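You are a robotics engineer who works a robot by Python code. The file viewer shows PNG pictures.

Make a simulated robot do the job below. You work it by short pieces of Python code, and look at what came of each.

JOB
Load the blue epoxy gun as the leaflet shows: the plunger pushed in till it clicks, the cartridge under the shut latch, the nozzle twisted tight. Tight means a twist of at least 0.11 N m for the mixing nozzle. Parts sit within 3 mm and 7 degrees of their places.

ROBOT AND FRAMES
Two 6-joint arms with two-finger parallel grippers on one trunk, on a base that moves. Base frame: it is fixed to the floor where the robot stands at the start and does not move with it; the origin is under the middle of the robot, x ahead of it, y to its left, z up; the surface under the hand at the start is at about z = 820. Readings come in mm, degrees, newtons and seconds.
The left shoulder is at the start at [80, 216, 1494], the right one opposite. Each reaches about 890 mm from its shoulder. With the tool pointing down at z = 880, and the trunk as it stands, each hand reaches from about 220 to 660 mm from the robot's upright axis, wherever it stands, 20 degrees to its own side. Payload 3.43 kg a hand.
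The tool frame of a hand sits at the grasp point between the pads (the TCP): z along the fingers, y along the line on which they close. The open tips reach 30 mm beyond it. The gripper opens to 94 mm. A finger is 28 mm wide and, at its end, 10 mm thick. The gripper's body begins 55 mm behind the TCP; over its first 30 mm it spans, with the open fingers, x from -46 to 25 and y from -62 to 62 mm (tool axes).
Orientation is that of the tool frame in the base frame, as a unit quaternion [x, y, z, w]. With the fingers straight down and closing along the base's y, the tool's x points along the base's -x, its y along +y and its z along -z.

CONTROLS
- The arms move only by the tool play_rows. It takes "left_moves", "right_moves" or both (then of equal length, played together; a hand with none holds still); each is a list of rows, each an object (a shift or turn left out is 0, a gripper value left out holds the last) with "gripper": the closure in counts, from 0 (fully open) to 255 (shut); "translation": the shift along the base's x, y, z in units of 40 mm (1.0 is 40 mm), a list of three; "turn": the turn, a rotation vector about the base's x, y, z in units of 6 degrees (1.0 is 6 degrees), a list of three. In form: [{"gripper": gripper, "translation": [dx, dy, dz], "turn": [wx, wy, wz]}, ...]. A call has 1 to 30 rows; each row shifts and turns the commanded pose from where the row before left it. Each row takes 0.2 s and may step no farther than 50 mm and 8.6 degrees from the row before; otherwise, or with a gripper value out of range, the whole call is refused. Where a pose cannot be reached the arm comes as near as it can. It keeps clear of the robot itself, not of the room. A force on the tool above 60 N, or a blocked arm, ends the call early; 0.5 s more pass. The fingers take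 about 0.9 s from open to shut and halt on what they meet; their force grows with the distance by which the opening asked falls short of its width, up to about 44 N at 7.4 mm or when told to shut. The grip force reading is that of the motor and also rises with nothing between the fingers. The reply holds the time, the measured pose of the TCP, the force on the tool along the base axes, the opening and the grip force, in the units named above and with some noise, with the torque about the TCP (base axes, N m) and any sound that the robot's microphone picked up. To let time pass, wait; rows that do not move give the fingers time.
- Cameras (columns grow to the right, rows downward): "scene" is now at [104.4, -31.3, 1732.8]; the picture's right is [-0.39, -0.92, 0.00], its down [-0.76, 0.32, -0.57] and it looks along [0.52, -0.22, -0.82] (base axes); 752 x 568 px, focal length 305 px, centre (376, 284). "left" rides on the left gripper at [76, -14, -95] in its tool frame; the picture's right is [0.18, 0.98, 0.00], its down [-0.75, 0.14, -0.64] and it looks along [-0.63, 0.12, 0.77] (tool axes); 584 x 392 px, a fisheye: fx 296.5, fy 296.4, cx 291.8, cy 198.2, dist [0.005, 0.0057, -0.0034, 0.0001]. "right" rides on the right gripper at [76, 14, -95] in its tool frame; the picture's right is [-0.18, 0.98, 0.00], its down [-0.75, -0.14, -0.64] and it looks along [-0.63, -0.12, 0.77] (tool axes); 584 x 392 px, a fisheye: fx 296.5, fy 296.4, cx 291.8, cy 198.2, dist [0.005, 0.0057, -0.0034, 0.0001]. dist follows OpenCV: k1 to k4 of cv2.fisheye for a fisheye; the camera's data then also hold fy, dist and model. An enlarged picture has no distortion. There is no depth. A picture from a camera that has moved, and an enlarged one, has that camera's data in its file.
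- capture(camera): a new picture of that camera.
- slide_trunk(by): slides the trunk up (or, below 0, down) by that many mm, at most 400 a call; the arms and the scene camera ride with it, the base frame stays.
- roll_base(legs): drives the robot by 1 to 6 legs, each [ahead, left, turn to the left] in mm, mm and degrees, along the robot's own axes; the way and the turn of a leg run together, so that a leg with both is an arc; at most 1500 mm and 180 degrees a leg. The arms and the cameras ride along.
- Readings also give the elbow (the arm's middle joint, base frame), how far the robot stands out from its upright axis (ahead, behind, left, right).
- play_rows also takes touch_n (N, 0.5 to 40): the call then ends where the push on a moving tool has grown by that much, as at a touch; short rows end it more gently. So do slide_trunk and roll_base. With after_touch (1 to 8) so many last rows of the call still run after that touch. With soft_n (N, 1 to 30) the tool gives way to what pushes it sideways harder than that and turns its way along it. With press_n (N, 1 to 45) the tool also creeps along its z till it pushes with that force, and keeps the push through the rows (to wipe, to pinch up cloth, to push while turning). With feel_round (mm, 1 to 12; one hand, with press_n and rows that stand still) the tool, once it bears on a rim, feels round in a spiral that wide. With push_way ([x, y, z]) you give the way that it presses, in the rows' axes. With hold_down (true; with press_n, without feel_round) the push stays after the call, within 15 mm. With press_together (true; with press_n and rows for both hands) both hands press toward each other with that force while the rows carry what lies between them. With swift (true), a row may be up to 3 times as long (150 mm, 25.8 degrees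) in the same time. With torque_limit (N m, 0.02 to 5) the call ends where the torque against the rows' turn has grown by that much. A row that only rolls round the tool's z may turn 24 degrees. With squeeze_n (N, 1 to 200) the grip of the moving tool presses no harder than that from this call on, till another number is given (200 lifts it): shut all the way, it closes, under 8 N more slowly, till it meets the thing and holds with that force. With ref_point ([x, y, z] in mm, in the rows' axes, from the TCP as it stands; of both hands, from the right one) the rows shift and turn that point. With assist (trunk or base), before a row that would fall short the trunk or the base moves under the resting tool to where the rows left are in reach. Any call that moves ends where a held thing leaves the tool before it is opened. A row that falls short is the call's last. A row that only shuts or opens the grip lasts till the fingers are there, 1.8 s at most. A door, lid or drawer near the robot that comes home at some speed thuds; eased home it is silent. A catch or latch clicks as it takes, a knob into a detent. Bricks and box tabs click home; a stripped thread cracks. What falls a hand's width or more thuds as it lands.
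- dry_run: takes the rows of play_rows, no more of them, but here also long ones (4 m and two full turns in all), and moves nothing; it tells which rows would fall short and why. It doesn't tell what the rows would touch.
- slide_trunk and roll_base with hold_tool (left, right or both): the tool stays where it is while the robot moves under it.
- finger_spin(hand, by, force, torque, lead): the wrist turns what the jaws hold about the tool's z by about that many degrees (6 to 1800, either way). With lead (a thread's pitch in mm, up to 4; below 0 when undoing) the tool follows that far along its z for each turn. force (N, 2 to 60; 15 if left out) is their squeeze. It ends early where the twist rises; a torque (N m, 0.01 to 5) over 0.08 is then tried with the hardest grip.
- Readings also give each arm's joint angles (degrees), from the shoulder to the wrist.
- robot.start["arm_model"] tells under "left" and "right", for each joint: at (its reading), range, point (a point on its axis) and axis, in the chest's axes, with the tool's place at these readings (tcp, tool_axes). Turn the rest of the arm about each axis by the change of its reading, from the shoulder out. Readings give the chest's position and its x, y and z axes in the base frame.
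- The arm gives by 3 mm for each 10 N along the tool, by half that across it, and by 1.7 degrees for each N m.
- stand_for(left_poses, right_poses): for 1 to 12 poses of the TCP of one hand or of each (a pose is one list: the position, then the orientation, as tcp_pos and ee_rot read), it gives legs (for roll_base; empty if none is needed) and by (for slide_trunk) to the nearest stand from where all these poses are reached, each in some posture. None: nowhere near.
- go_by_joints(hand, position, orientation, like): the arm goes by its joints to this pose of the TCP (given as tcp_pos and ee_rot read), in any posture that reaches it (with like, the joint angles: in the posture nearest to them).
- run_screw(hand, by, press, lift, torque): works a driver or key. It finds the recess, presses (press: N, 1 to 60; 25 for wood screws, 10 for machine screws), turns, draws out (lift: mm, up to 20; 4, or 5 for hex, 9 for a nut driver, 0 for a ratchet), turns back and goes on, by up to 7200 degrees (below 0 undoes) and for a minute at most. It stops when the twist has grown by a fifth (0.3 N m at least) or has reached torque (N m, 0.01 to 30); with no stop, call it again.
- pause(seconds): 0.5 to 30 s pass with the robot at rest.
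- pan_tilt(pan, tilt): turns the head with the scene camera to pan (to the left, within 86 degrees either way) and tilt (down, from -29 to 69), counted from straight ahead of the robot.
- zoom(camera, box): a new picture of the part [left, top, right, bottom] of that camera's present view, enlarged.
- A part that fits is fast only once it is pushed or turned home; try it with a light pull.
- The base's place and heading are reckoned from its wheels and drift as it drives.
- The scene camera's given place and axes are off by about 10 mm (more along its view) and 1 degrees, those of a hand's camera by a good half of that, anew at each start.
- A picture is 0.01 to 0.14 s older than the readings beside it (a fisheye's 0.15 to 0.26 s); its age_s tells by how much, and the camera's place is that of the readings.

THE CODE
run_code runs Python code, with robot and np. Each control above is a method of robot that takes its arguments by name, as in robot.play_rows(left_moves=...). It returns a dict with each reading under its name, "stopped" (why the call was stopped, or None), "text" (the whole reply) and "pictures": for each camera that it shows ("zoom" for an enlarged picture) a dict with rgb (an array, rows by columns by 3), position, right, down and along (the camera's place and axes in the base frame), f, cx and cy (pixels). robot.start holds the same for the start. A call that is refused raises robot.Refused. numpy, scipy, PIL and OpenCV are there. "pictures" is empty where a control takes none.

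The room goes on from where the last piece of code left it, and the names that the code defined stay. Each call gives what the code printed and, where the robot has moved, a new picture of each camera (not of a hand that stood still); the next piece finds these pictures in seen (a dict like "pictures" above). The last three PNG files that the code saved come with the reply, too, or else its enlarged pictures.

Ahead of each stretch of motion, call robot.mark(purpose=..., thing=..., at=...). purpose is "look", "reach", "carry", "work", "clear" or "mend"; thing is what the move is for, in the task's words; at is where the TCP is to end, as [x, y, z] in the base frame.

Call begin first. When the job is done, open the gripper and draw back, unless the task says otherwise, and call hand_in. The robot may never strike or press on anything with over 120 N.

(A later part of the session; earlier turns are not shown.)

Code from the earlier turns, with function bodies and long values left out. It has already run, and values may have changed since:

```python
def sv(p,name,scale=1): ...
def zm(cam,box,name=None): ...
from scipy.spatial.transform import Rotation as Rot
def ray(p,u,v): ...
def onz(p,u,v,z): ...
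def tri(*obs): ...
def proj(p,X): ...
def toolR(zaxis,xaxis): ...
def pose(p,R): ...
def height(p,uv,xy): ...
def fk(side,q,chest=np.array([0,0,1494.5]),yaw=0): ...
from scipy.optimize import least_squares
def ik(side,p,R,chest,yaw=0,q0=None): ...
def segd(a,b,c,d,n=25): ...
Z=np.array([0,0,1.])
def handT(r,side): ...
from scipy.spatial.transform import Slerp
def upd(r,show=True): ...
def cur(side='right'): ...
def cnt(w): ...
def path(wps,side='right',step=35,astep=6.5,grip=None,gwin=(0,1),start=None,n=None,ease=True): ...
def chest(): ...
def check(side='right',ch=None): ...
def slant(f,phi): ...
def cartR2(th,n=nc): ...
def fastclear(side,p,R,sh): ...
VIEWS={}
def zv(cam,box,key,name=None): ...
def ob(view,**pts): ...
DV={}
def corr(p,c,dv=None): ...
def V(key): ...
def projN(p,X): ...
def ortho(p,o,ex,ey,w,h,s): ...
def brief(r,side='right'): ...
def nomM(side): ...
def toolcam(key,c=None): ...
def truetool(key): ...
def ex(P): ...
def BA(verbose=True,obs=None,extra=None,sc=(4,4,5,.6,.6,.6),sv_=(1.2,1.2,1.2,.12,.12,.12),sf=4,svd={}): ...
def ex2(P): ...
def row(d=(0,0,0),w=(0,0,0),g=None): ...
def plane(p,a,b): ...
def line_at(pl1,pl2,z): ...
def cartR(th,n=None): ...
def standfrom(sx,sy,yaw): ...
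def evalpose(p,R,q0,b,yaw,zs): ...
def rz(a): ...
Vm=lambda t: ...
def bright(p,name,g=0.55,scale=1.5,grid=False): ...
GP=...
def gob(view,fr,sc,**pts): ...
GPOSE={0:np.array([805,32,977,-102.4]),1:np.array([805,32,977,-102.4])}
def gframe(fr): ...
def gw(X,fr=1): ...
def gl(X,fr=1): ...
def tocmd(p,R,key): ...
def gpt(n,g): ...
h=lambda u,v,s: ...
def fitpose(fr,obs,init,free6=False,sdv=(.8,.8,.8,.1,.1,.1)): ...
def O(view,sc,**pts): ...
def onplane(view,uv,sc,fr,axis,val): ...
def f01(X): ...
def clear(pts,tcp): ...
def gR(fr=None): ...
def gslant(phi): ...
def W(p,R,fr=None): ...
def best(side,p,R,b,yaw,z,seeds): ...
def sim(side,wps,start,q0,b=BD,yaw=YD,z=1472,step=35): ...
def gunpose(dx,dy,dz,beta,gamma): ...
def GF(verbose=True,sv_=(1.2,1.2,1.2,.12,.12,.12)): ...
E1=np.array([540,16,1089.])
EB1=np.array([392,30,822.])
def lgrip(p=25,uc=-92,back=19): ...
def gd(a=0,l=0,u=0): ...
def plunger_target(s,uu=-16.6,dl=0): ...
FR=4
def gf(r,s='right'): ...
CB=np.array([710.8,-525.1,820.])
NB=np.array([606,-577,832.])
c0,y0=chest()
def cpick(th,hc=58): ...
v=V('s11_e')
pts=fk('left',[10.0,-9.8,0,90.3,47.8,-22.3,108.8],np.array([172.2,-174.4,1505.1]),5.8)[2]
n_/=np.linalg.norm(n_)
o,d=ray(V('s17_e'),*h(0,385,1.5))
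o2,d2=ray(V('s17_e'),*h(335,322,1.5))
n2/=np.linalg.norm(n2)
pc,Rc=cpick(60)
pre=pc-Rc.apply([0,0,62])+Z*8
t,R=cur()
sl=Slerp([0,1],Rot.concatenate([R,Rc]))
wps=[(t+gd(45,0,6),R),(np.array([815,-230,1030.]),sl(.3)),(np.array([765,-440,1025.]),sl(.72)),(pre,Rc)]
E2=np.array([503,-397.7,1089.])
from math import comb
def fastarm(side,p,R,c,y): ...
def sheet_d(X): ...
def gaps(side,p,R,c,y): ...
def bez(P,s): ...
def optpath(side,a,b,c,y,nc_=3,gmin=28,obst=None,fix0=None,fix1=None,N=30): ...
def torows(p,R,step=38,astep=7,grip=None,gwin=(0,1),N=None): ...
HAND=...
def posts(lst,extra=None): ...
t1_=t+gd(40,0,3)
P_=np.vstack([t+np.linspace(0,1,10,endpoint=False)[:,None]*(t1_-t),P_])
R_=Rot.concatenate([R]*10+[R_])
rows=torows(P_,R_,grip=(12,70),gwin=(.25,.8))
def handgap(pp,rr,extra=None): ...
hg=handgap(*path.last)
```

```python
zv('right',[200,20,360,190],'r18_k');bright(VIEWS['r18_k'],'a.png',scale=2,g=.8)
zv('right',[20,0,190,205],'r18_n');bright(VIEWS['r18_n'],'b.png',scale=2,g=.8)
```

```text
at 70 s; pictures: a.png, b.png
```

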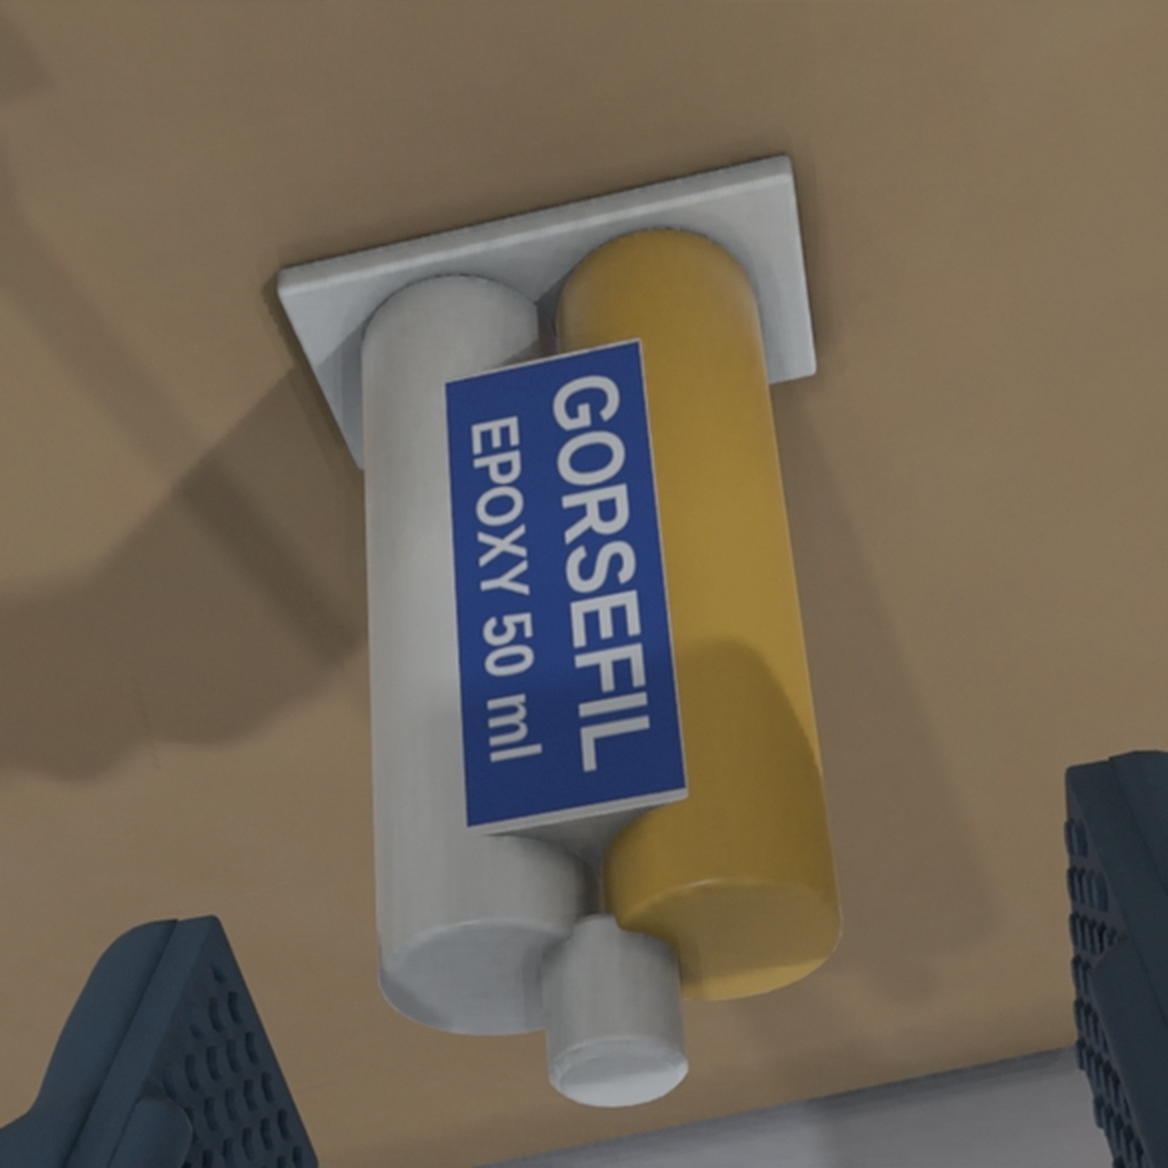

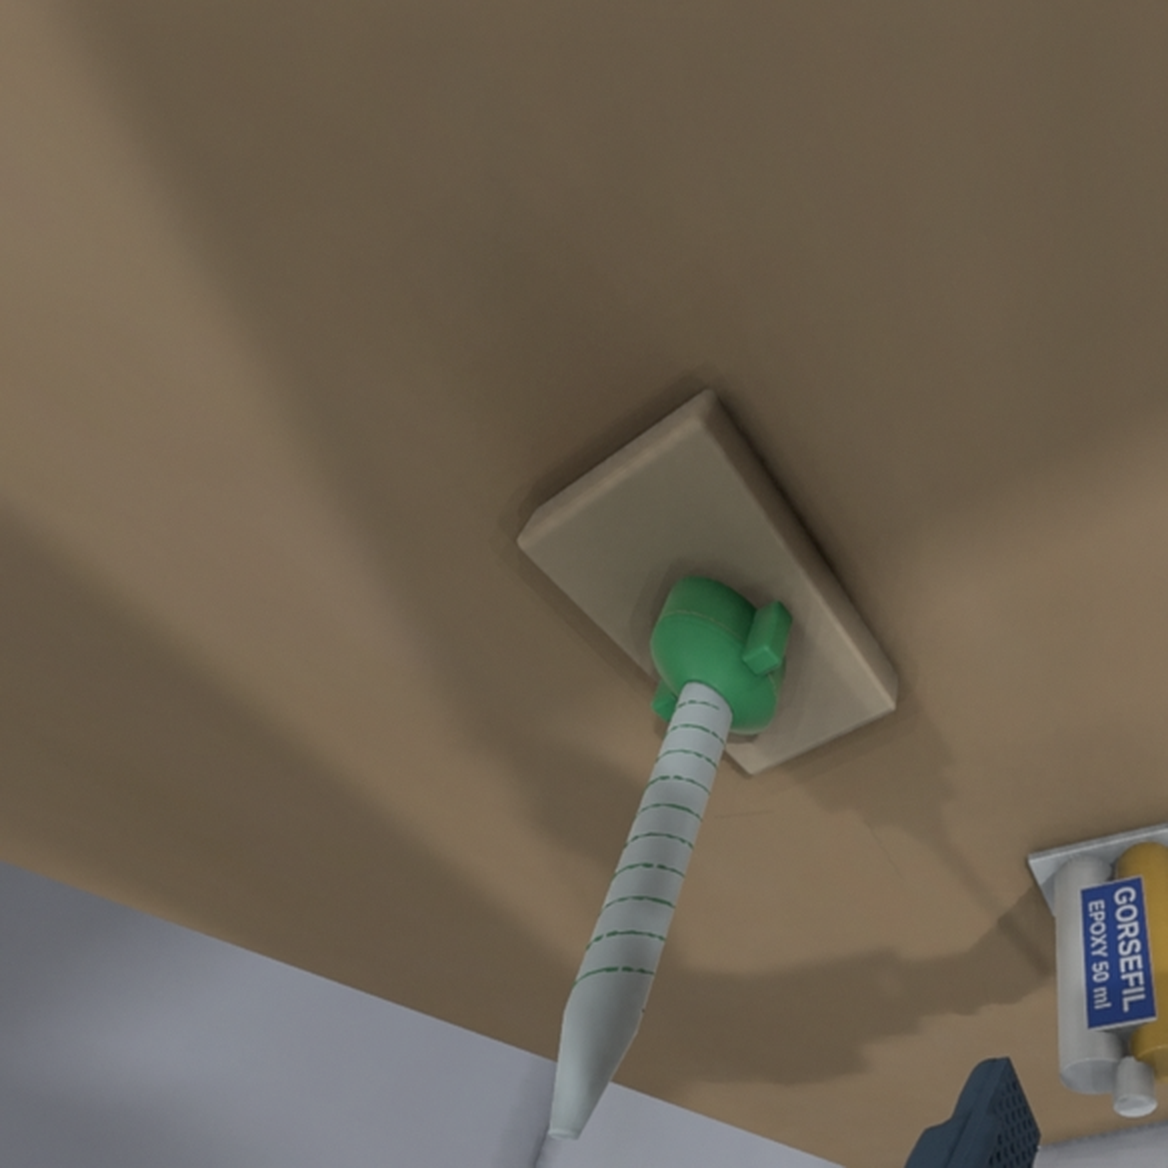

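```python
CP=dict(fw=30,fh=14,ft=3.5,la0=22,la1=75,lw=10.5,ln=13,L=100,Lb=88,bl=12)
def cpt(n,g):
    S=1 if n[-1]=='y' else -1;k=n[:-1]
    return np.array({'ftn':(g['ft'],S*g['fw'],g['fh']),'ftf':(g['ft'],S*g['fw'],-g['fh']),'fbn':(0,S*g['fw'],g['fh']),'fbf':(0,S*g['fw'],-g['fh']),'l0':(g['la0'],S*g['lw'],g['ln']),'l1':(g['la1'],S*g['lw'],g['ln']),'out':(g['L'],0,0),'bt':(g['Lb'],S*g['bl'],0)}[k],float)
CO=O('r18_k',2,ftny=(793,174),ftnw=(278,289),ftfy=(817,372),ftfw=(362,469),fbny=(789,155),fbnw=(281,270),l0w=(445,384),l0y=(640,340),l1w=(468,826),l1y=(686,788),outy=(618,1072),btw=(483,977),bty=(733,938))\
 +O('s11_p',1,ftfy=(139,246),ftny=(153,313),ftnw=(318,297),l0y=(215,281),l0w=(274,276),l1y=(240,194),l1w=(303,190),outy=(274,127),bty=(232,151),btw=(305,142))
def cframe(x):
    n=np.array([np.cos(np.radians(x[3])),np.sin(np.radians(x[3])),0]);return x[:3],np.c_[Z,np.cross(n,Z),n]
keys=list(CP)
def res(x):
    CP.update(zip(keys,x[4:14]));DV['r18']=x[14:20];o,M=cframe(x);ds=x[20:23]
    return np.concatenate([(proj(V(v),o+M@cpt(k,CP)+(ds if v[0]=='s' else 0))-uv)/1.2 for v,k,uv in CO]+[x[14:20]/[1,1,1,.1,.1,.1],ds/3,[(x[2]-820)/1.5]])
s=least_squares(res,np.r_[710.8,-525,820,169,[CP[k] for k in keys],np.zeros(9)]);res(s.x);XC=s.x[:4]
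print(s.cost,XC,{k:round(float(v),1) for k,v in CP.items()},s.x[14:]);print(np.abs(s.fun[:2*len(CO)]).max())
CB,MC=cframe(XC);nc=MC[:,2]
Q=[onz(V('r18_n'),*h(*q,2),CB[2]+12) for q in [(701,418),(517,541),(896,707),(751,774)]];NB=np.mean(Q,0);print(Q,NB)
print('tip',height(V('r18_n'),h(563,1133,2),NB[:2]),'junction',height(V('r18_n'),h(705,705,2),NB[:2]))
pc,Rc=cpick(60);p,R=tocmd(pc,Rc,'r18_k');print(p,Rc.inv().apply(NB+Z*125-pc),np.degrees((R*cur()[1].inv()).as_rotvec()))
rows=path([(p-R.apply([0,0,35]),R),(p,R)],step=16,grip=(70,60),gwin=(.4,1));check();print(gaps('right',*path.last,*chest())[0].round(0))
```

```text
10.91618625079735 [ 708.47 -528.24  819.09  169.39] {'fw': 29.5, 'fh': 13.6, 'ft': 2.9, 'la0': 20.8, 'la1': 78.4, 'lw': 10.8, 'ln': 12.3, 'L': 100.8, 'Lb': 88.0, 'bl': 12.8} [ 0.27  0.39  0.46  0.03 -0.01  0.01  2.42  3.49  0.47]
1.8377673033295139
[array([ 581.73, -553.38,  831.09]), array([ 578.18, -602.33,  831.09]), array([ 630.06, -556.46,  831.09]), array([ 626.97, -605.56,  831.09])] [ 604.24 -579.43  831.09]
tip [ 604.88 -579.2   956.37] junction [ 604.02 -579.51  857.12]
[ 703.12 -526.01  886.19] [  41.07  -69.5  -104.93] [ 0.1  -0.1   0.43]
0 [ 674. -512.  950.] e0 clr66 [ 27.  -6.   0. 106.   5. -71. -10.] elb [ 276. -380. 1107.]
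1 [ 676. -514.  945.] e0 clr66 [ 27.  -5.   0. 105.   5. -70. -10.] elb [ 277. -380. 1107.]
2 [ 679. -518.  936.] e0 clr66 [ 27.  -5.   0. 103.   5. -68. -11.] elb [ 281. -381. 1107.]
3 [ 683. -521.  923.] e0 clr67 [ 28.  -4.   0.  99.   6. -66. -12.] elb [ 286. -384. 1107.]
4 [ 688. -524.  911.] e0 clr66 [ 28.  -3.   0.  96.   6. -64. -12.] elb [ 292. -386. 1108.]
5 [ 695. -525.  899.] e0 clr64 [ 28.  -2.   0.  93.   6. -62. -12.] elb [ 299. -389. 1108.]
6 [ 700. -526.  890.] e0 clr62 [ 27.  -1.   0.  90.   6. -60. -12.] elb [ 305. -391. 1109.]
7 [ 703. -526.  886.] e0 clr61 [ 27.  -0.   0.  89.   6. -59. -12.] elb [ 308. -392. 1109.]
[23. 23. 23. 22. 22. 20. 19. 18.]
at 70 s; pictures: none, as the robot has not moved
```

```python
rows=path([(p-R.apply([0,0,35]),R),(p,R)],step=16,grip=(70,62),gwin=(.4,1))
r=brief(robot.play_rows(right_moves=rows));r=upd(robot.pause(seconds=0.5),False);print(r['right_mean force'])
zv('right',[180,70,400,290],'r19_k');bright(VIEWS['r19_k'],'a.png',scale=2,g=.8)
zv('scene',[390,270,510,390],'s19_e');bright(VIEWS['s19_e'],'b.png',g=.8,scale=1)
```

```text
{'stopped': None, 't': 71.4, 'tcp_pos': [702.9, -525.3, 886.0], 'ee_rot': [0.089, 0.963, -0.024, 0.254], 'ft_force': [-0.1, 0.6, 0.3], 'wrist_torque': [0.01, 0.02, 0.02], 'opening': 62.6, 'grasp_force': 0.1, 'joint angles': [26.9, -0.2, 0.0, 88.7, 6.0, -59.4, -12.3], 'chest position': [173.1, -172.8, 1471.3]}
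key right joints allow a turn about the tool's z of [180.0, -160.0]
[-0.11, 0.25, 0.06]
at 72 s; pictures: scene, right, a.png, b.png
```

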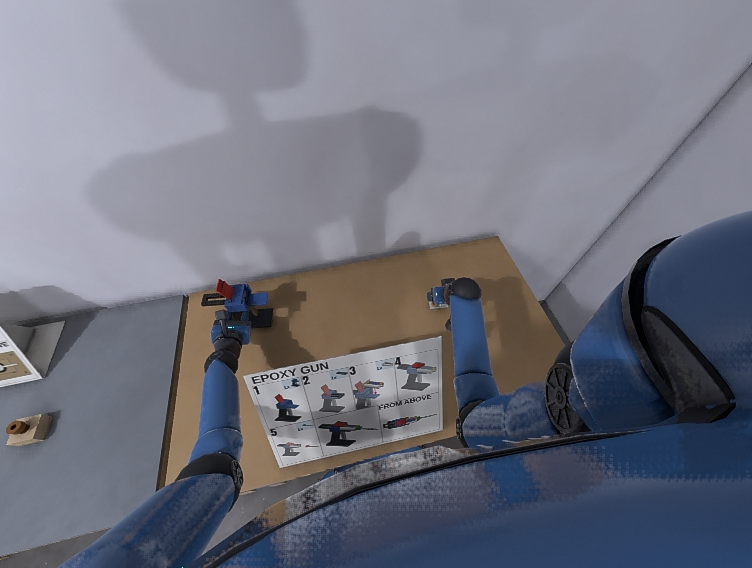

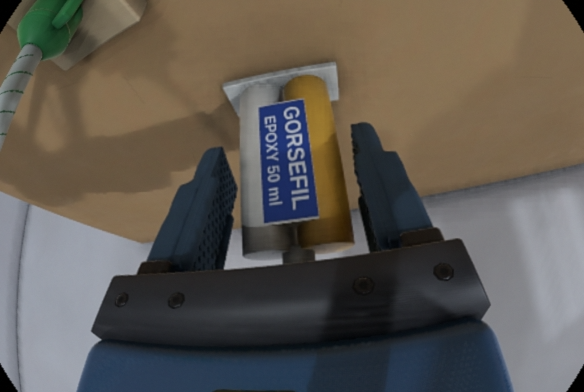

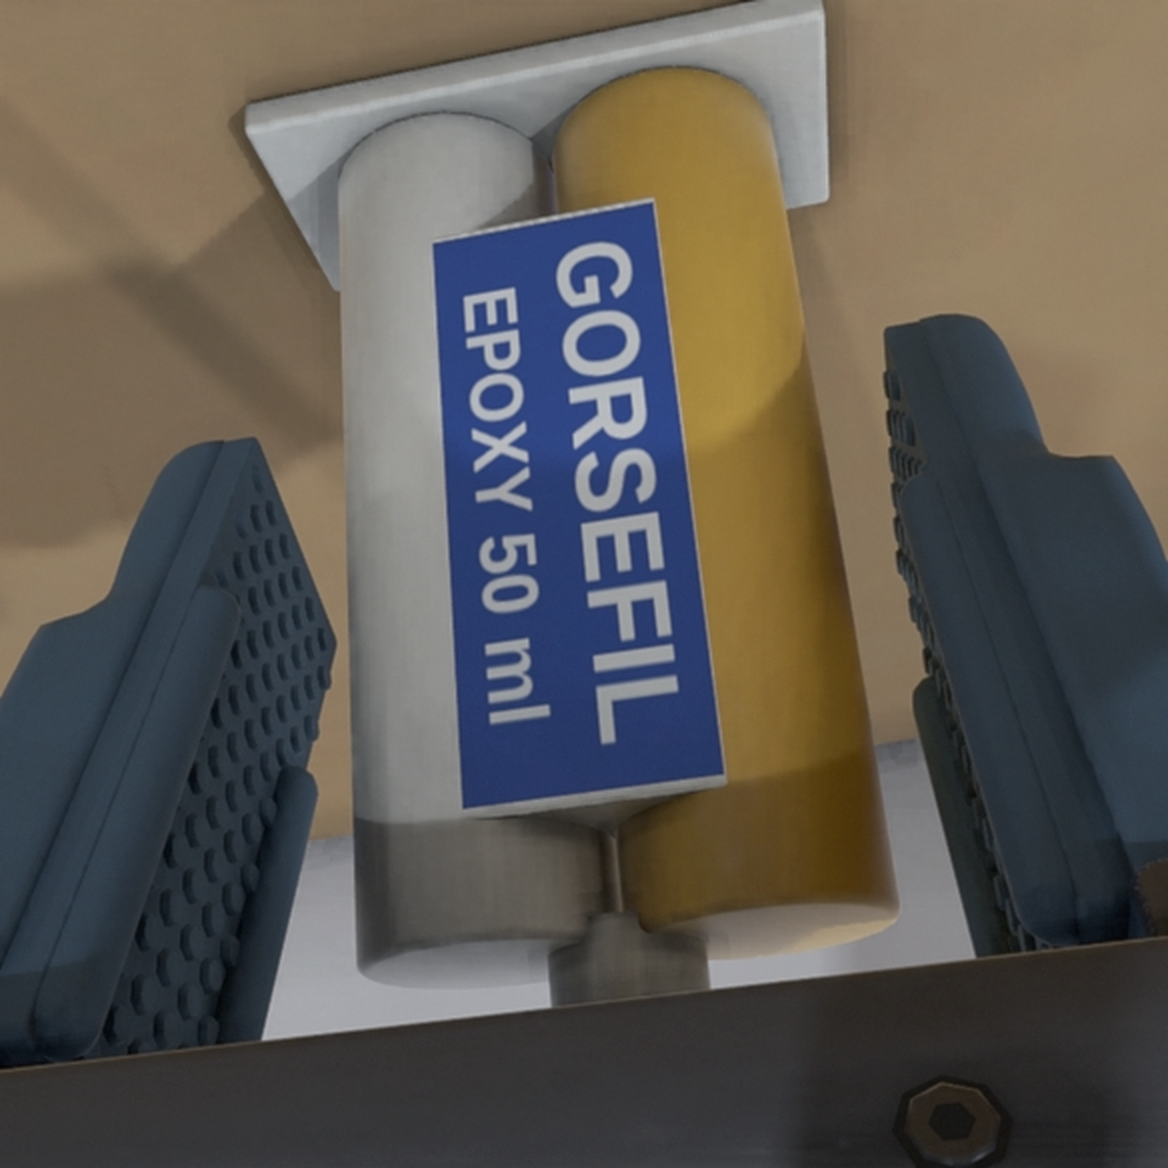

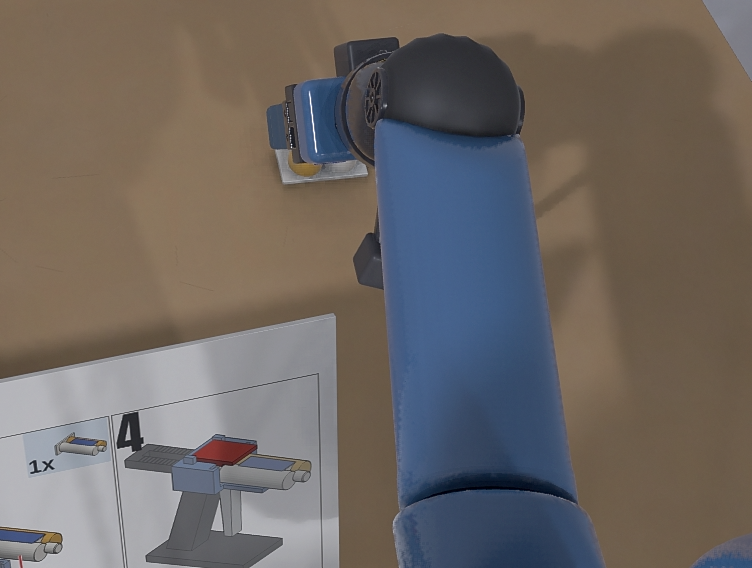

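```python
def cart_in_tool(obs,init=None,prior=None):
    # pose of the cartridge in the tool frame from one or more hand views
    def res(x):
        R=Rot.from_rotvec(np.radians(x[3:]))*R_0
        return np.concatenate([(proj(toolcam(v),x[:3]+R.apply(cpt(k,CP)))-uv)/1.2 for v,k,uv in obs]+[x[3:]/(prior or 5)])
    R_0=Rc.inv()*Rot.from_matrix(MC);t_0=Rc.inv().apply(CB-pc)
    s=least_squares(res,np.r_[t_0,0,0,0]);print('cart in tool',s.x[:3],'nominal',t_0,'rot',s.x[3:],'cost',round(s.cost,1))
    return s.x[:3],Rot.from_rotvec(np.radians(s.x[3:]))*R_0
o19=O('r19_k',2,ftny=(826,13),ftnw=(245,128),ftfy=(831,202),ftfw=(333,289),fbnw=(247,106),l0w=(432,243),l0y=(654,201),l1w=(463,809),l1y=(725,775))
ct,cR=cart_in_tool(o19);dy=(ct+cR.apply([58,0,0]))[1];print(dy)
R=cur()[1]
r=brief(robot.play_rows(right_moves=[row(R.apply([0,np.clip(dy,-2,2),0])),row(g=255)],squeeze_n=28));r=upd(robot.pause(seconds=0.6),False);print(r['right_mean force'],r['right_opening'],r['right_grasp_force'])
zv('right',[180,50,400,270],'r20_k');bright(VIEWS['r20_k'],'a.png',scale=2,g=.8)
```

```text
cart in tool [27.02  0.66 61.1 ] nominal [29.    0.   60.23] rot [ 0.27 -0.83  0.18] cost 3.2
0.8038618680088729
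{'stopped': None, 't': 73.2, 'tcp_pos': [703.7, -526.6, 887.2], 'ee_rot': [0.089, 0.963, -0.025, 0.254], 'ft_force': [0.2, -0.1, 1.1], 'wrist_torque': [0.01, -0.04, 0.01], 'opening': 51.3, 'grasp_force': 26.0, 'joint angles': [26.8, -0.2, 0.0, 88.7, 5.8, -59.4, -12.1], 'chest position': [172.9, -172.7, 1471.3]}
key right joints allow a turn about the tool's z of [180.0, -160.0]
[0.45, -0.04, 1.3] 51.3 26.2
at 74 s; pictures: scene, right, a.png
```

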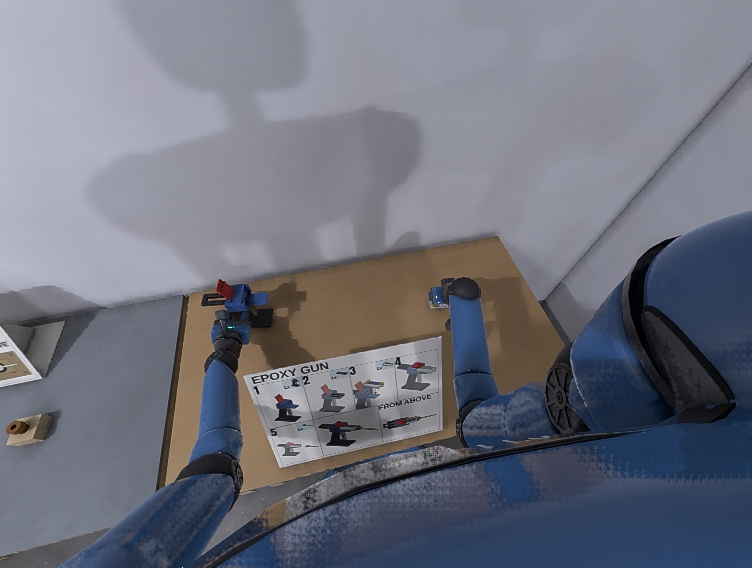

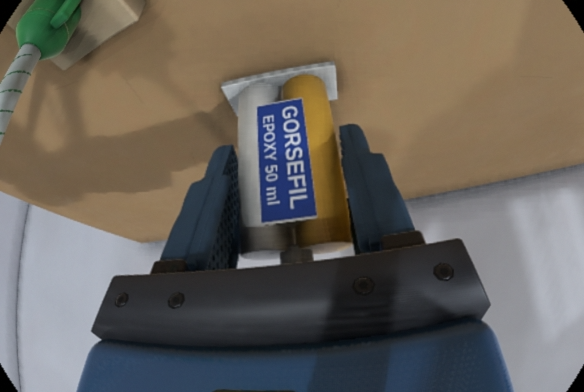

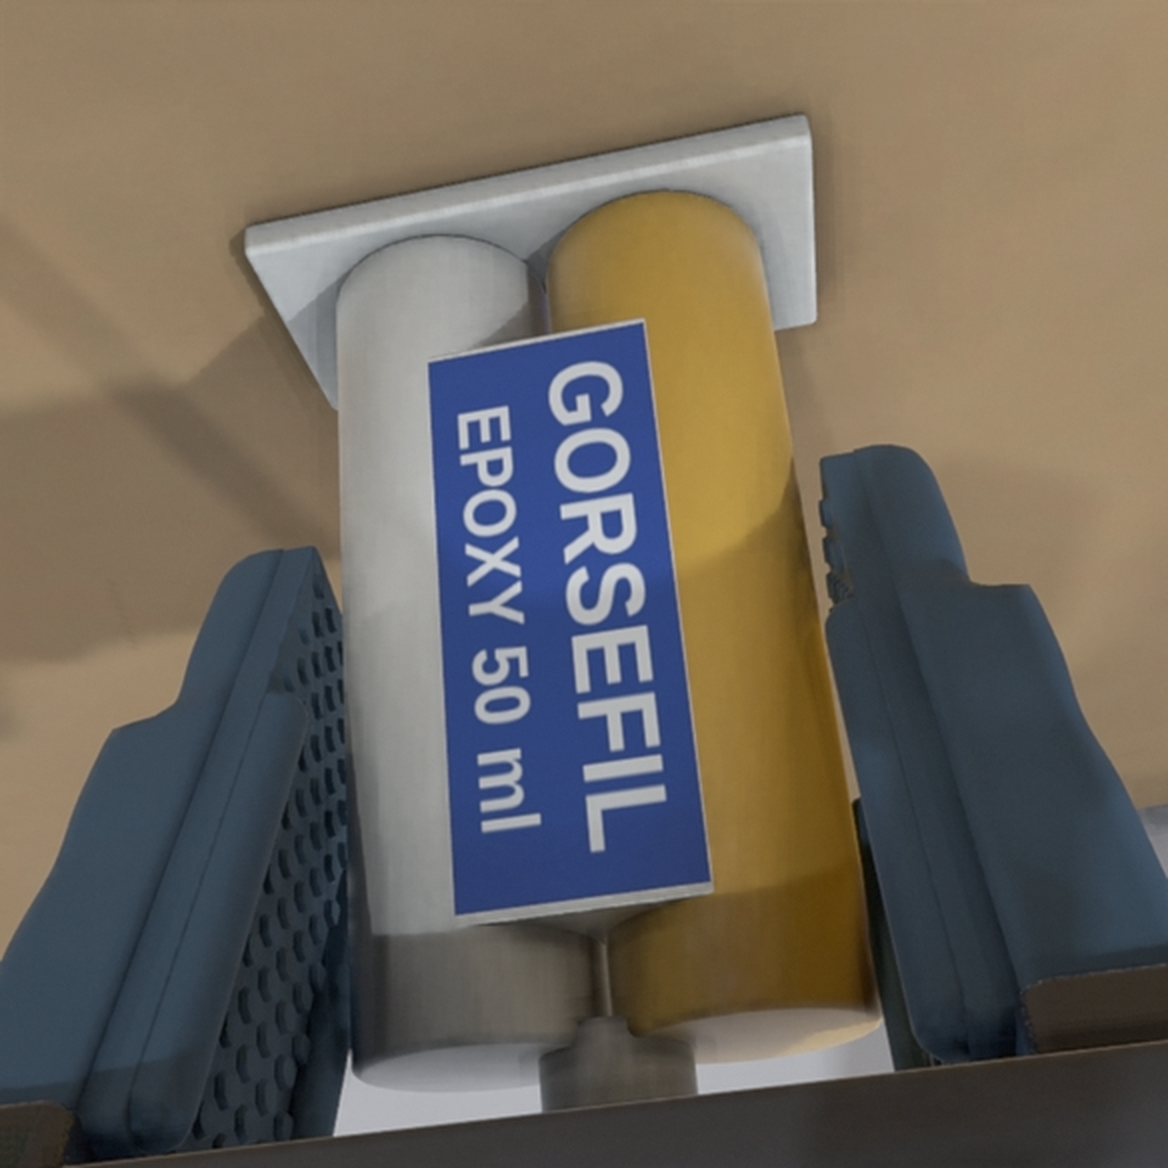

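```python
o20=O('r20_k',2,ftny=(811,136),ftnw=(245,251),ftfy=(817,322),ftfw=(332,408),fbnw=(247,228),fbny=(807,114),l0w=(428,364),l0y=(644,322),l1w=(455,915),l1y=(711,880))
ct,cR=cart_in_tool(o20,prior=1.5)
def cart_target(a=-7.5,l=0,u=-16.4):
    R=gR()*cR.inv();return gw([a,l,u],FR)-R.apply(ct),R
ph,Rh=tocmd(*cart_target(u=24),'r20_k');print(ph)
CART=np.array([ct+cR.apply(q) for q in [(0,30,14),(0,-30,14),(0,30,-14),(0,-30,-14),(100,0,0)]])
t,R=cur();c0,y0=chest();t1_=t+np.array([0,0,18.])
P_,R_=optpath('right',(t1_,R),(ph,Rh),c0,y0,fix0=np.r_[0,0,70,0,0,0],fix1=np.r_[gd(35,0,35),0,0,0],obst=posts([(NB,957,22)],CART),gmin=27)
P_=np.vstack([t+np.linspace(0,1,6,endpoint=False)[:,None]*(t1_-t),P_]);R_=Rot.concatenate([R]*6+[R_])
rows=torows(P_,R_,step=36,astep=7);check();print(gaps('right',*path.last,c0,y0)[0].round(0),handgap(*path.last,CART))
print([rr_.inv().apply(NB+Z*125-p_).round(0).tolist() for p_,rr_ in zip(path.last[0][:6],path.last[1][:6])])
print(robot.dry_run(right_moves=rows)['text'])
```

```text
cart in tool [27.46 -0.1  61.26] nominal [29.    0.   60.23] rot [ 0.2  -0.74  0.08] cost 3.2
[ 813.8   -22.28 1001.87]
0 [ 704. -526.  887.] e0 clr61 [ 27.   0.   0.  89.   6. -60. -12.] elb [ 309. -392. 1109.]
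1 [ 704. -526.  900.] e0 clr63 [ 27.  -0.   0.  91.   6. -62. -12.] elb [ 308. -392. 1109.]
2 [ 704. -524.  926.] e0 clr66 [ 27.  -0.   0.  96.   7. -67. -12.] elb [ 308. -392. 1109.]
3 [ 705. -512.  959.] e0 clr70 [ 27.   0.   0. 102.  10. -75.  -9.] elb [ 310. -393. 1109.]
4 [ 704. -493.  989.] e0 clr73 [ 27.   0.   0. 107.  13. -81.  -4.] elb [ 312. -393. 1109.]
5 [ 703. -470. 1016.] e0 clr75 [ 25.   1.   0. 112.  14. -86.   3.] elb [ 313. -392. 1109.]
6 [ 703. -443. 1040.] e0 clr76 [ 21.   1.   0. 116.  15. -90.  12.] elb [ 314. -390. 1109.]
7 [ 703. -415. 1060.] e0 clr78 [ 17.   1.   0. 119.  14. -93.  21.] elb [ 317. -387. 1110.]
8 [ 705. -384. 1078.] e0 clr80 [ 12.   2.   0. 121.  12. -96.  31.] elb [ 325. -385. 1111.]
9 [ 709. -352. 1092.] e0 clr80 [  7.   4.   0. 122.  10. -99.  42.] elb [ 339. -380. 1113.]
10 [ 716. -319. 1103.] e0 clr77 [   2.    7.    0.  121.    8. -102.   51.] elb [ 358. -373. 1117.]
11 [ 726. -285. 1110.] e0 clr75 [  -3.   11.    0.  118.    8. -105.   60.] elb [ 381. -363. 1123.]
12 [ 738. -252. 1113.] e0 clr75 [  -6.   16.    0.  113.    8. -107.   68.] elb [ 405. -351. 1132.]
13 [ 752. -220. 1111.] e0 clr76 [  -8.   20.    0.  106.   11. -107.   76.] elb [ 428. -340. 1144.]
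14 [ 768. -190. 1106.] e0 clr79 [ -10.   24.    0.   99.   15. -106.   82.] elb [ 449. -330. 1156.]
15 [ 782. -164. 1099.] e0 clr84 [ -10.   27.    0.   91.   19. -103.   87.] elb [ 467. -324. 1167.]
16 [ 794. -142. 1090.] e0 clr90 [-10.  30.   0.  84.  24. -99.  91.] elb [ 480. -319. 1177.]
17 [ 804. -122. 1079.] e0 clr95 [-10.  32.   0.  77.  29. -94.  94.] elb [ 490. -317. 1185.]
18 [ 812. -105. 1069.] e0 clr99 [-10.  34.   0.  71.  34. -89.  96.] elb [ 497. -315. 1190.]
19 [ 817.  -89. 1057.] e0 clr100 [-10.  34.   0.  65.  39. -84.  98.] elb [ 500. -314. 1193.]
20 [ 820.  -74. 1046.] e0 clr97 [-10.  34.   0.  61.  44. -78.  99.] elb [ 500. -313. 1193.]
21 [ 820.  -59. 1035.] e0 clr90 [-11.  34.   0.  58.  50. -72.  99.] elb [ 496. -312. 1190.]
22 [ 817.  -45. 1022.] e0 clr79 [-12.  32.   0.  55.  55. -66. 100.] elb [ 490. -310. 1186.]
23 [ 814.  -31. 1010.] e0 clr69 [-13.  32.   0.  53.  59. -61. 100.] elb [ 484. -307. 1182.]
24 [ 814.  -22. 1002.] e0 clr68 [-14.  32.   0.  49.  61. -58.  99.] elb [ 485. -302. 1184.]
[18. 19. 22. 26. 29. 31. 33. 35. 36. 34. 29. 27. 27. 28. 27. 27. 31. 36. 40. 43. 43. 41. 32. 22. 21.] [186. 180. 168. 148. 123. 101.  90.  93. 103. 118. 135. 143. 154. 166. 180. 192. 202. 210. 216. 220. 221. 220. 213. 207. 205.]
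[[43.0, -71.0, -103.0], [49.0, -70.0, -92.0], [62.0, -72.0, -70.0], [73.0, -85.0, -45.0], [76.0, -111.0, -23.0], [70.0, -143.0, -6.0]]
every row is in reach
at 74 s; pictures: scene
```

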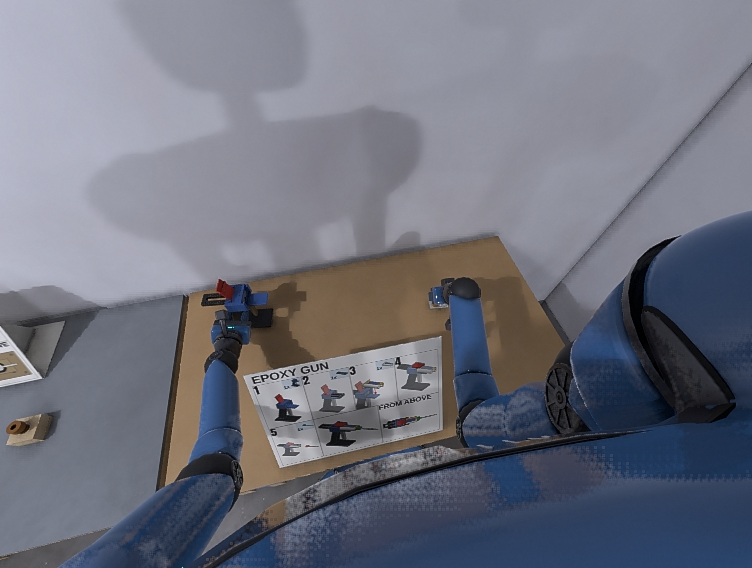

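```python
robot.mark(purpose='carry',thing='cartridge',at=[float(v) for v in ph-Z*40])
r=brief(robot.play_rows(right_moves=rows));r=upd(robot.pause(seconds=0.5),False);print(r['right_mean force'])
zv('right',[180,0,400,230],'r21_k');bright(VIEWS['r21_k'],'a.png',scale=2,g=.7)
zv('left',[380,0,584,130],'l21_g');bright(VIEWS['l21_g'],'b.png',scale=2,g=.7)
zv('scene',[210,265,290,340],'s21_g');bright(VIEWS['s21_g'],'c.png',g=.7)
```

```text
{'stopped': None, 't': 79.3, 'tcp_pos': [813.6, -21.9, 999.3], 'ee_rot': [0.673, 0.54, 0.395, -0.315], 'ft_force': [-0.5, 0.2, -0.6], 'wrist_torque': [-0.02, 0.0, -0.02], 'opening': 51.3, 'grasp_force': 25.4, 'joint angles': [-14.3, 32.0, 0.0, 49.4, 60.6, -57.4, 98.7], 'chest position': [173.2, -172.6, 1471.3]}
key right joints allow a turn about the tool's z of [70.0, -270.0]
[0.07, 0.22, -0.98]
at 80 s; pictures: scene, right, a.png, b.png, c.png
```

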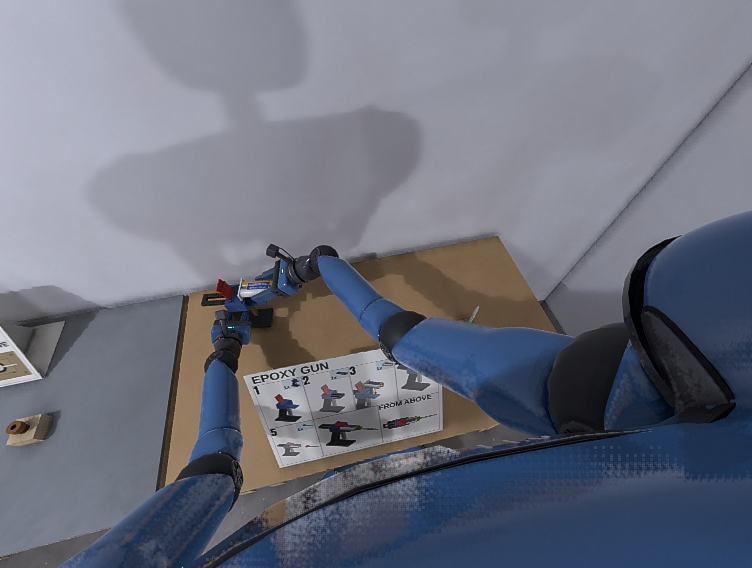

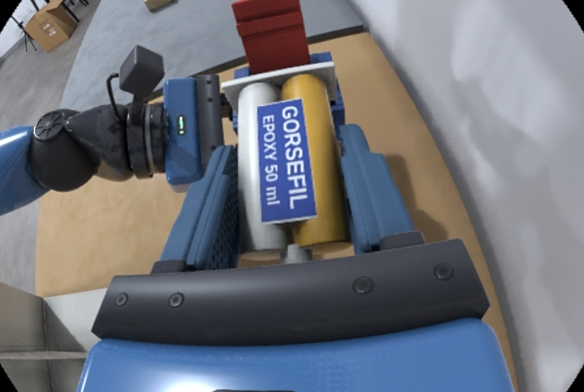

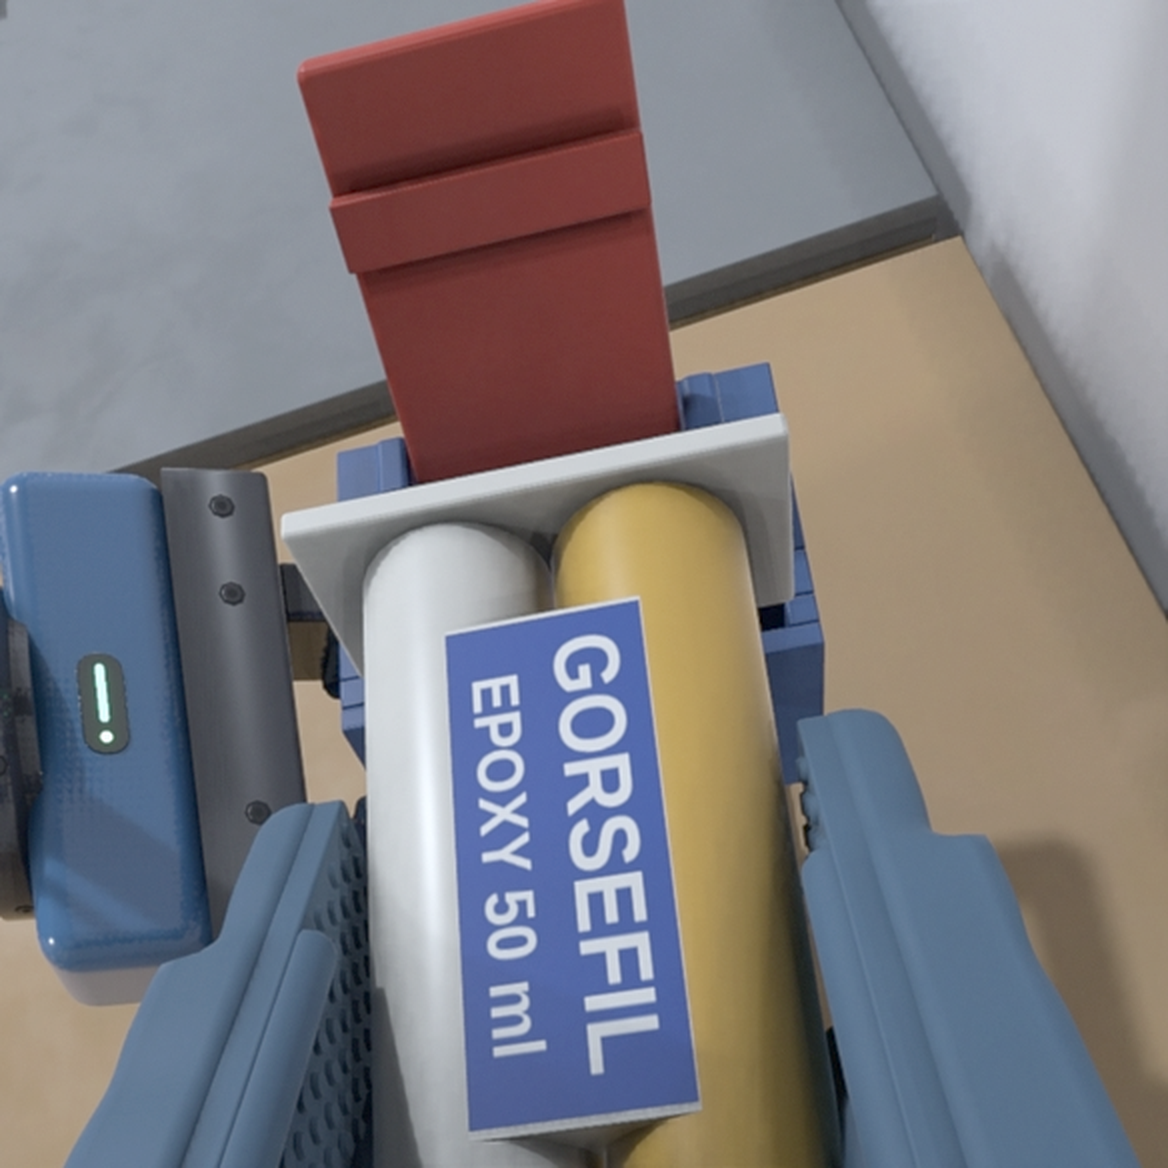

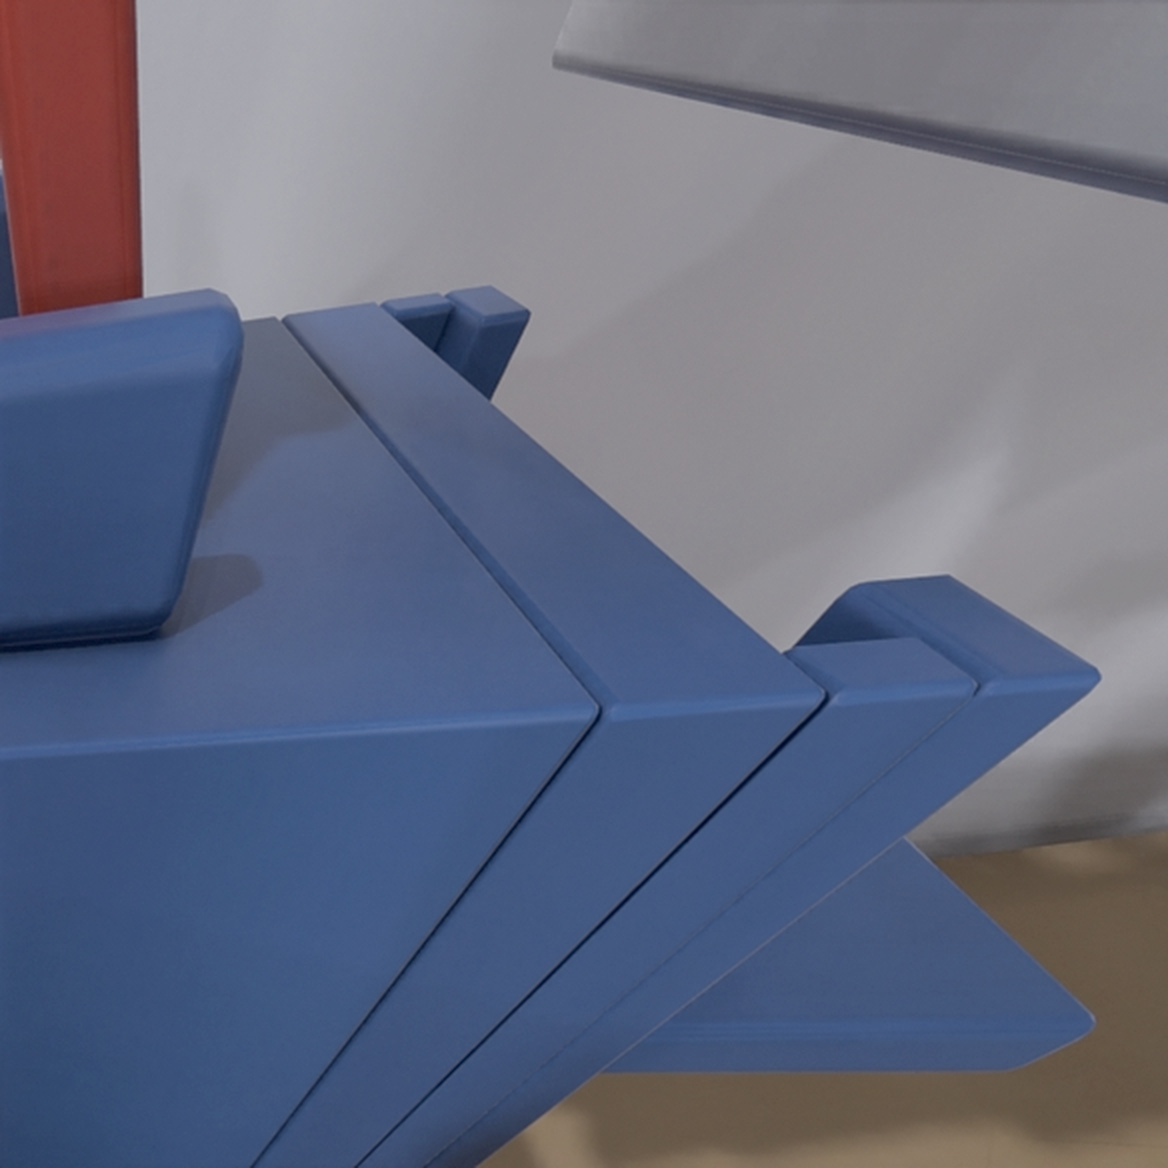

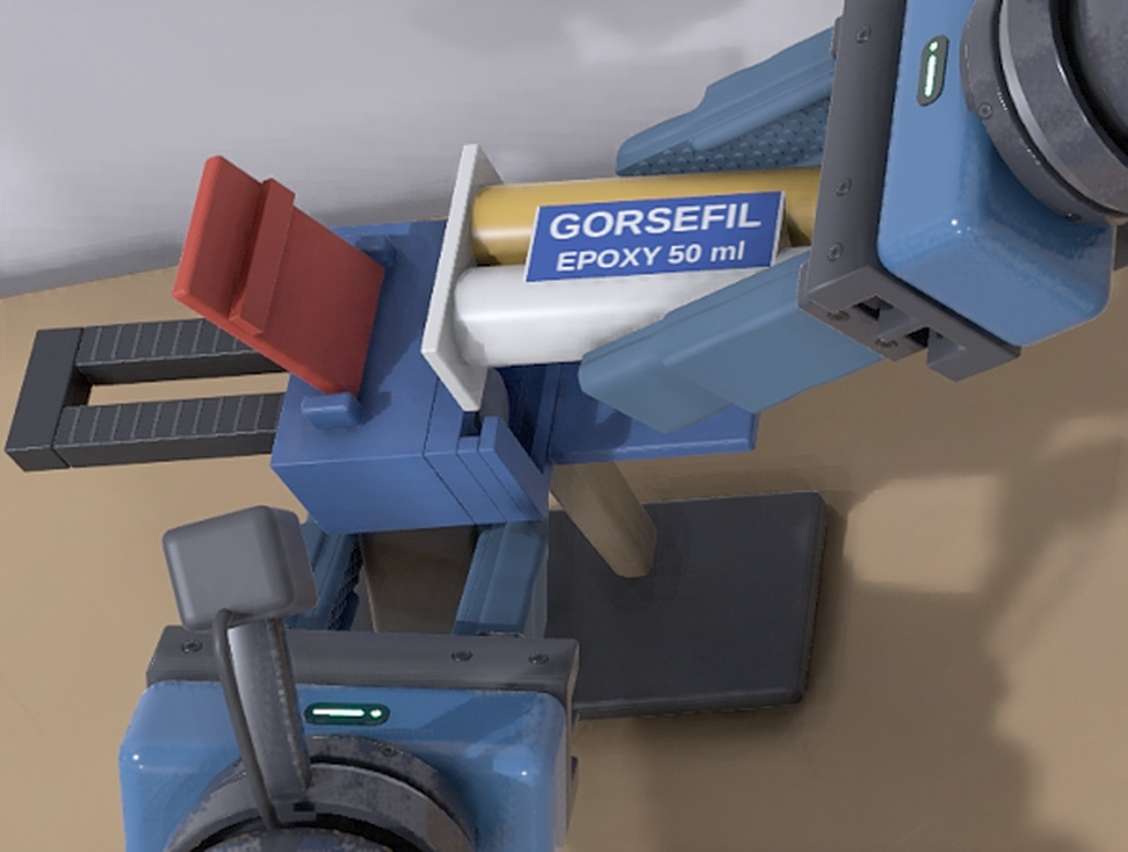

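```python
def joint_fit(fr,gobs,cobs,c_init,sdv=(.9,.9,.9,.1,.1,.1)):
    st=sorted({o[0].split('_')[0] for o in gobs+cobs});GPOSE[fr]=GPOSE[FR].copy();z0=GPOSE[fr][2]
    def res(x):
        GPOSE[fr]=x[:4];Rr=Rot.from_rotvec(np.radians(x[7:10]))
        for i,s in enumerate(st):DV[s]=x[10+6*i:16+6*i]
        cams={v:V(v) for v in {o[0] for o in gobs+cobs}}
        return np.concatenate([(proj(cams[v],gw(gpt(k,GP),fr))-uv)/(2.5 if k[0] in'BLs' else 1.) for v,k,uv in gobs]+[(proj(cams[v],gw(x[4:7]+Rr.apply(cpt(k,CP)),fr))-uv)/1.2 for v,k,uv in cobs]+[x[10:]/np.tile(sdv,len(st)),[(x[2]-z0)/.7],x[7:10]/3])
    s=least_squares(res,np.r_[GPOSE[fr],c_init,0,0,0,np.zeros(6*len(st))]);res(s.x)
    print('gun',s.x[:4],'cart pos',s.x[4:7],'rot',s.x[7:10],'cost',round(s.cost,1),'max',np.abs(s.fun).max().round(1));return s.x[4:7],s.x[7:10]
g21=O('r21_k',2,t4n=(337,452),t4f=(769,363),t3f=(806,547),t2f=(815,591),t1f=(819,623),t0f=(823,643),t0n=(343,732),t1n=(341,709),Lan=(300,72))+O('l21_g',2,t3n=(601,712),t2n=(826,696),t1n=(979,688),t0n=(1102,679),l0n=(950,575),t3f=(282,318),t2f=(381,303),t0f=(494,286),l0f=(532,311))+O('s21_g',1.5,t4n=(271,466),t3n=(424,456),t0n=(494,451),b4n=(329,533),b0n=(547,520),Lan=(175,293),Laf=(213,156))
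c21=O('r21_k',2,ftny=(788,431),ftnw=(283,535),ftfy=(793,597),fbnw=(283,515),fbny=(783,413),l0w=(445,634),l0y=(639,600),l1w=(470,1133),l1y=(700,1102))+O('l21_g',2,fbfy=(553,66))+O('s21_g',1.5,fbnw=(421,350),ftnw=(436,350),fbny=(464,145),ftny=(478,144),ftfw=(478,410),fbfw=(464,410),l0w=(526,281),l0y=(539,208),l1w=(771,265),l1y=(780,192))
cp_,cr_=joint_fit(5,g21,c21,[-7.5,0,24]);FR=5
t21,R21=truetool('r21_k');print('by tool model',gl(t21+R21.apply(ct),5),np.degrees((gR().inv()*R21*cR).as_rotvec()))
ct2,cR2=cart_in_tool([o for o in c21 if o[0]=='r21_k'],prior=1.5)
```

```text
gun [ 826.37   37.7   970.79 -102.26] cart pos [-4.2   1.21 22.37] rot [-0.06  0.03 -0.17] cost 35.0 max 3.5
by tool model [-4.06  1.19 22.54] [-0.07 -0.11 -0.13]
cart in tool [27.32 -0.1  61.63] nominal [29.    0.   60.23] rot [ 0.07 -0.43 -0.12] cost 0.8
at 80 s; pictures: none, as the robot has not moved
```

```python
rows=[row(gd(-1.7,-.6,-2),(0,0,.08)),row(gd(-1.65,-.65,-2.5),(0,0,.07)),row(gd(0,0,-2))]+[row(gd(0,0,-1.5))]*4+[row(gd(0,0,-3))]*7+[row(gd(0,0,-1.3))]*6
print(sum(r_['translation'][2] for r_ in rows)*40,robot.dry_run(right_moves=rows)['text'])
r=brief(robot.play_rows(right_moves=rows,touch_n=5));r=upd(robot.pause(seconds=0.5),False)
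print(gf(r),gf(r,'left'),gframe(FR)[1].T@(cur()[0]-VIEWS['r21_k']['hand'][0]))
zv('right',[180,0,400,230],'r22_k');bright(VIEWS['r22_k'],'a.png',scale=2,g=.7)
zv('left',[380,0,584,130],'l22_g');bright(VIEWS['l22_g'],'b.png',scale=1.5,g=.7)
zv('scene',[210,265,290,340],'s22_g');bright(VIEWS['s22_g'],'c.png',g=.7)
```

```text
-41.3 every row is in reach
{'stopped': None, 't': 84.4, 'tcp_pos': [813.1, -18.9, 960.3], 'ee_rot': [0.672, 0.541, 0.394, -0.316], 'ft_force': [-0.5, -0.8, 0.8], 'wrist_torque': [0.02, 0.05, 0.06], 'opening': 51.3, 'grasp_force': 25.5, 'joint angles': [-14.8, 37.2, 0.0, 32.4, 68.2, -52.0, 85.9], 'chest position': [173.0, -172.7, 1471.3]}
key right joints allow a turn about the tool's z of [80.0, -260.0]
[ 0.91 -0.49  0.05] [-0.97 -0.18 -0.09] [ -2.85  -1.03 -39.  ]
at 85 s; pictures: scene, right, a.png, b.png, c.png
```

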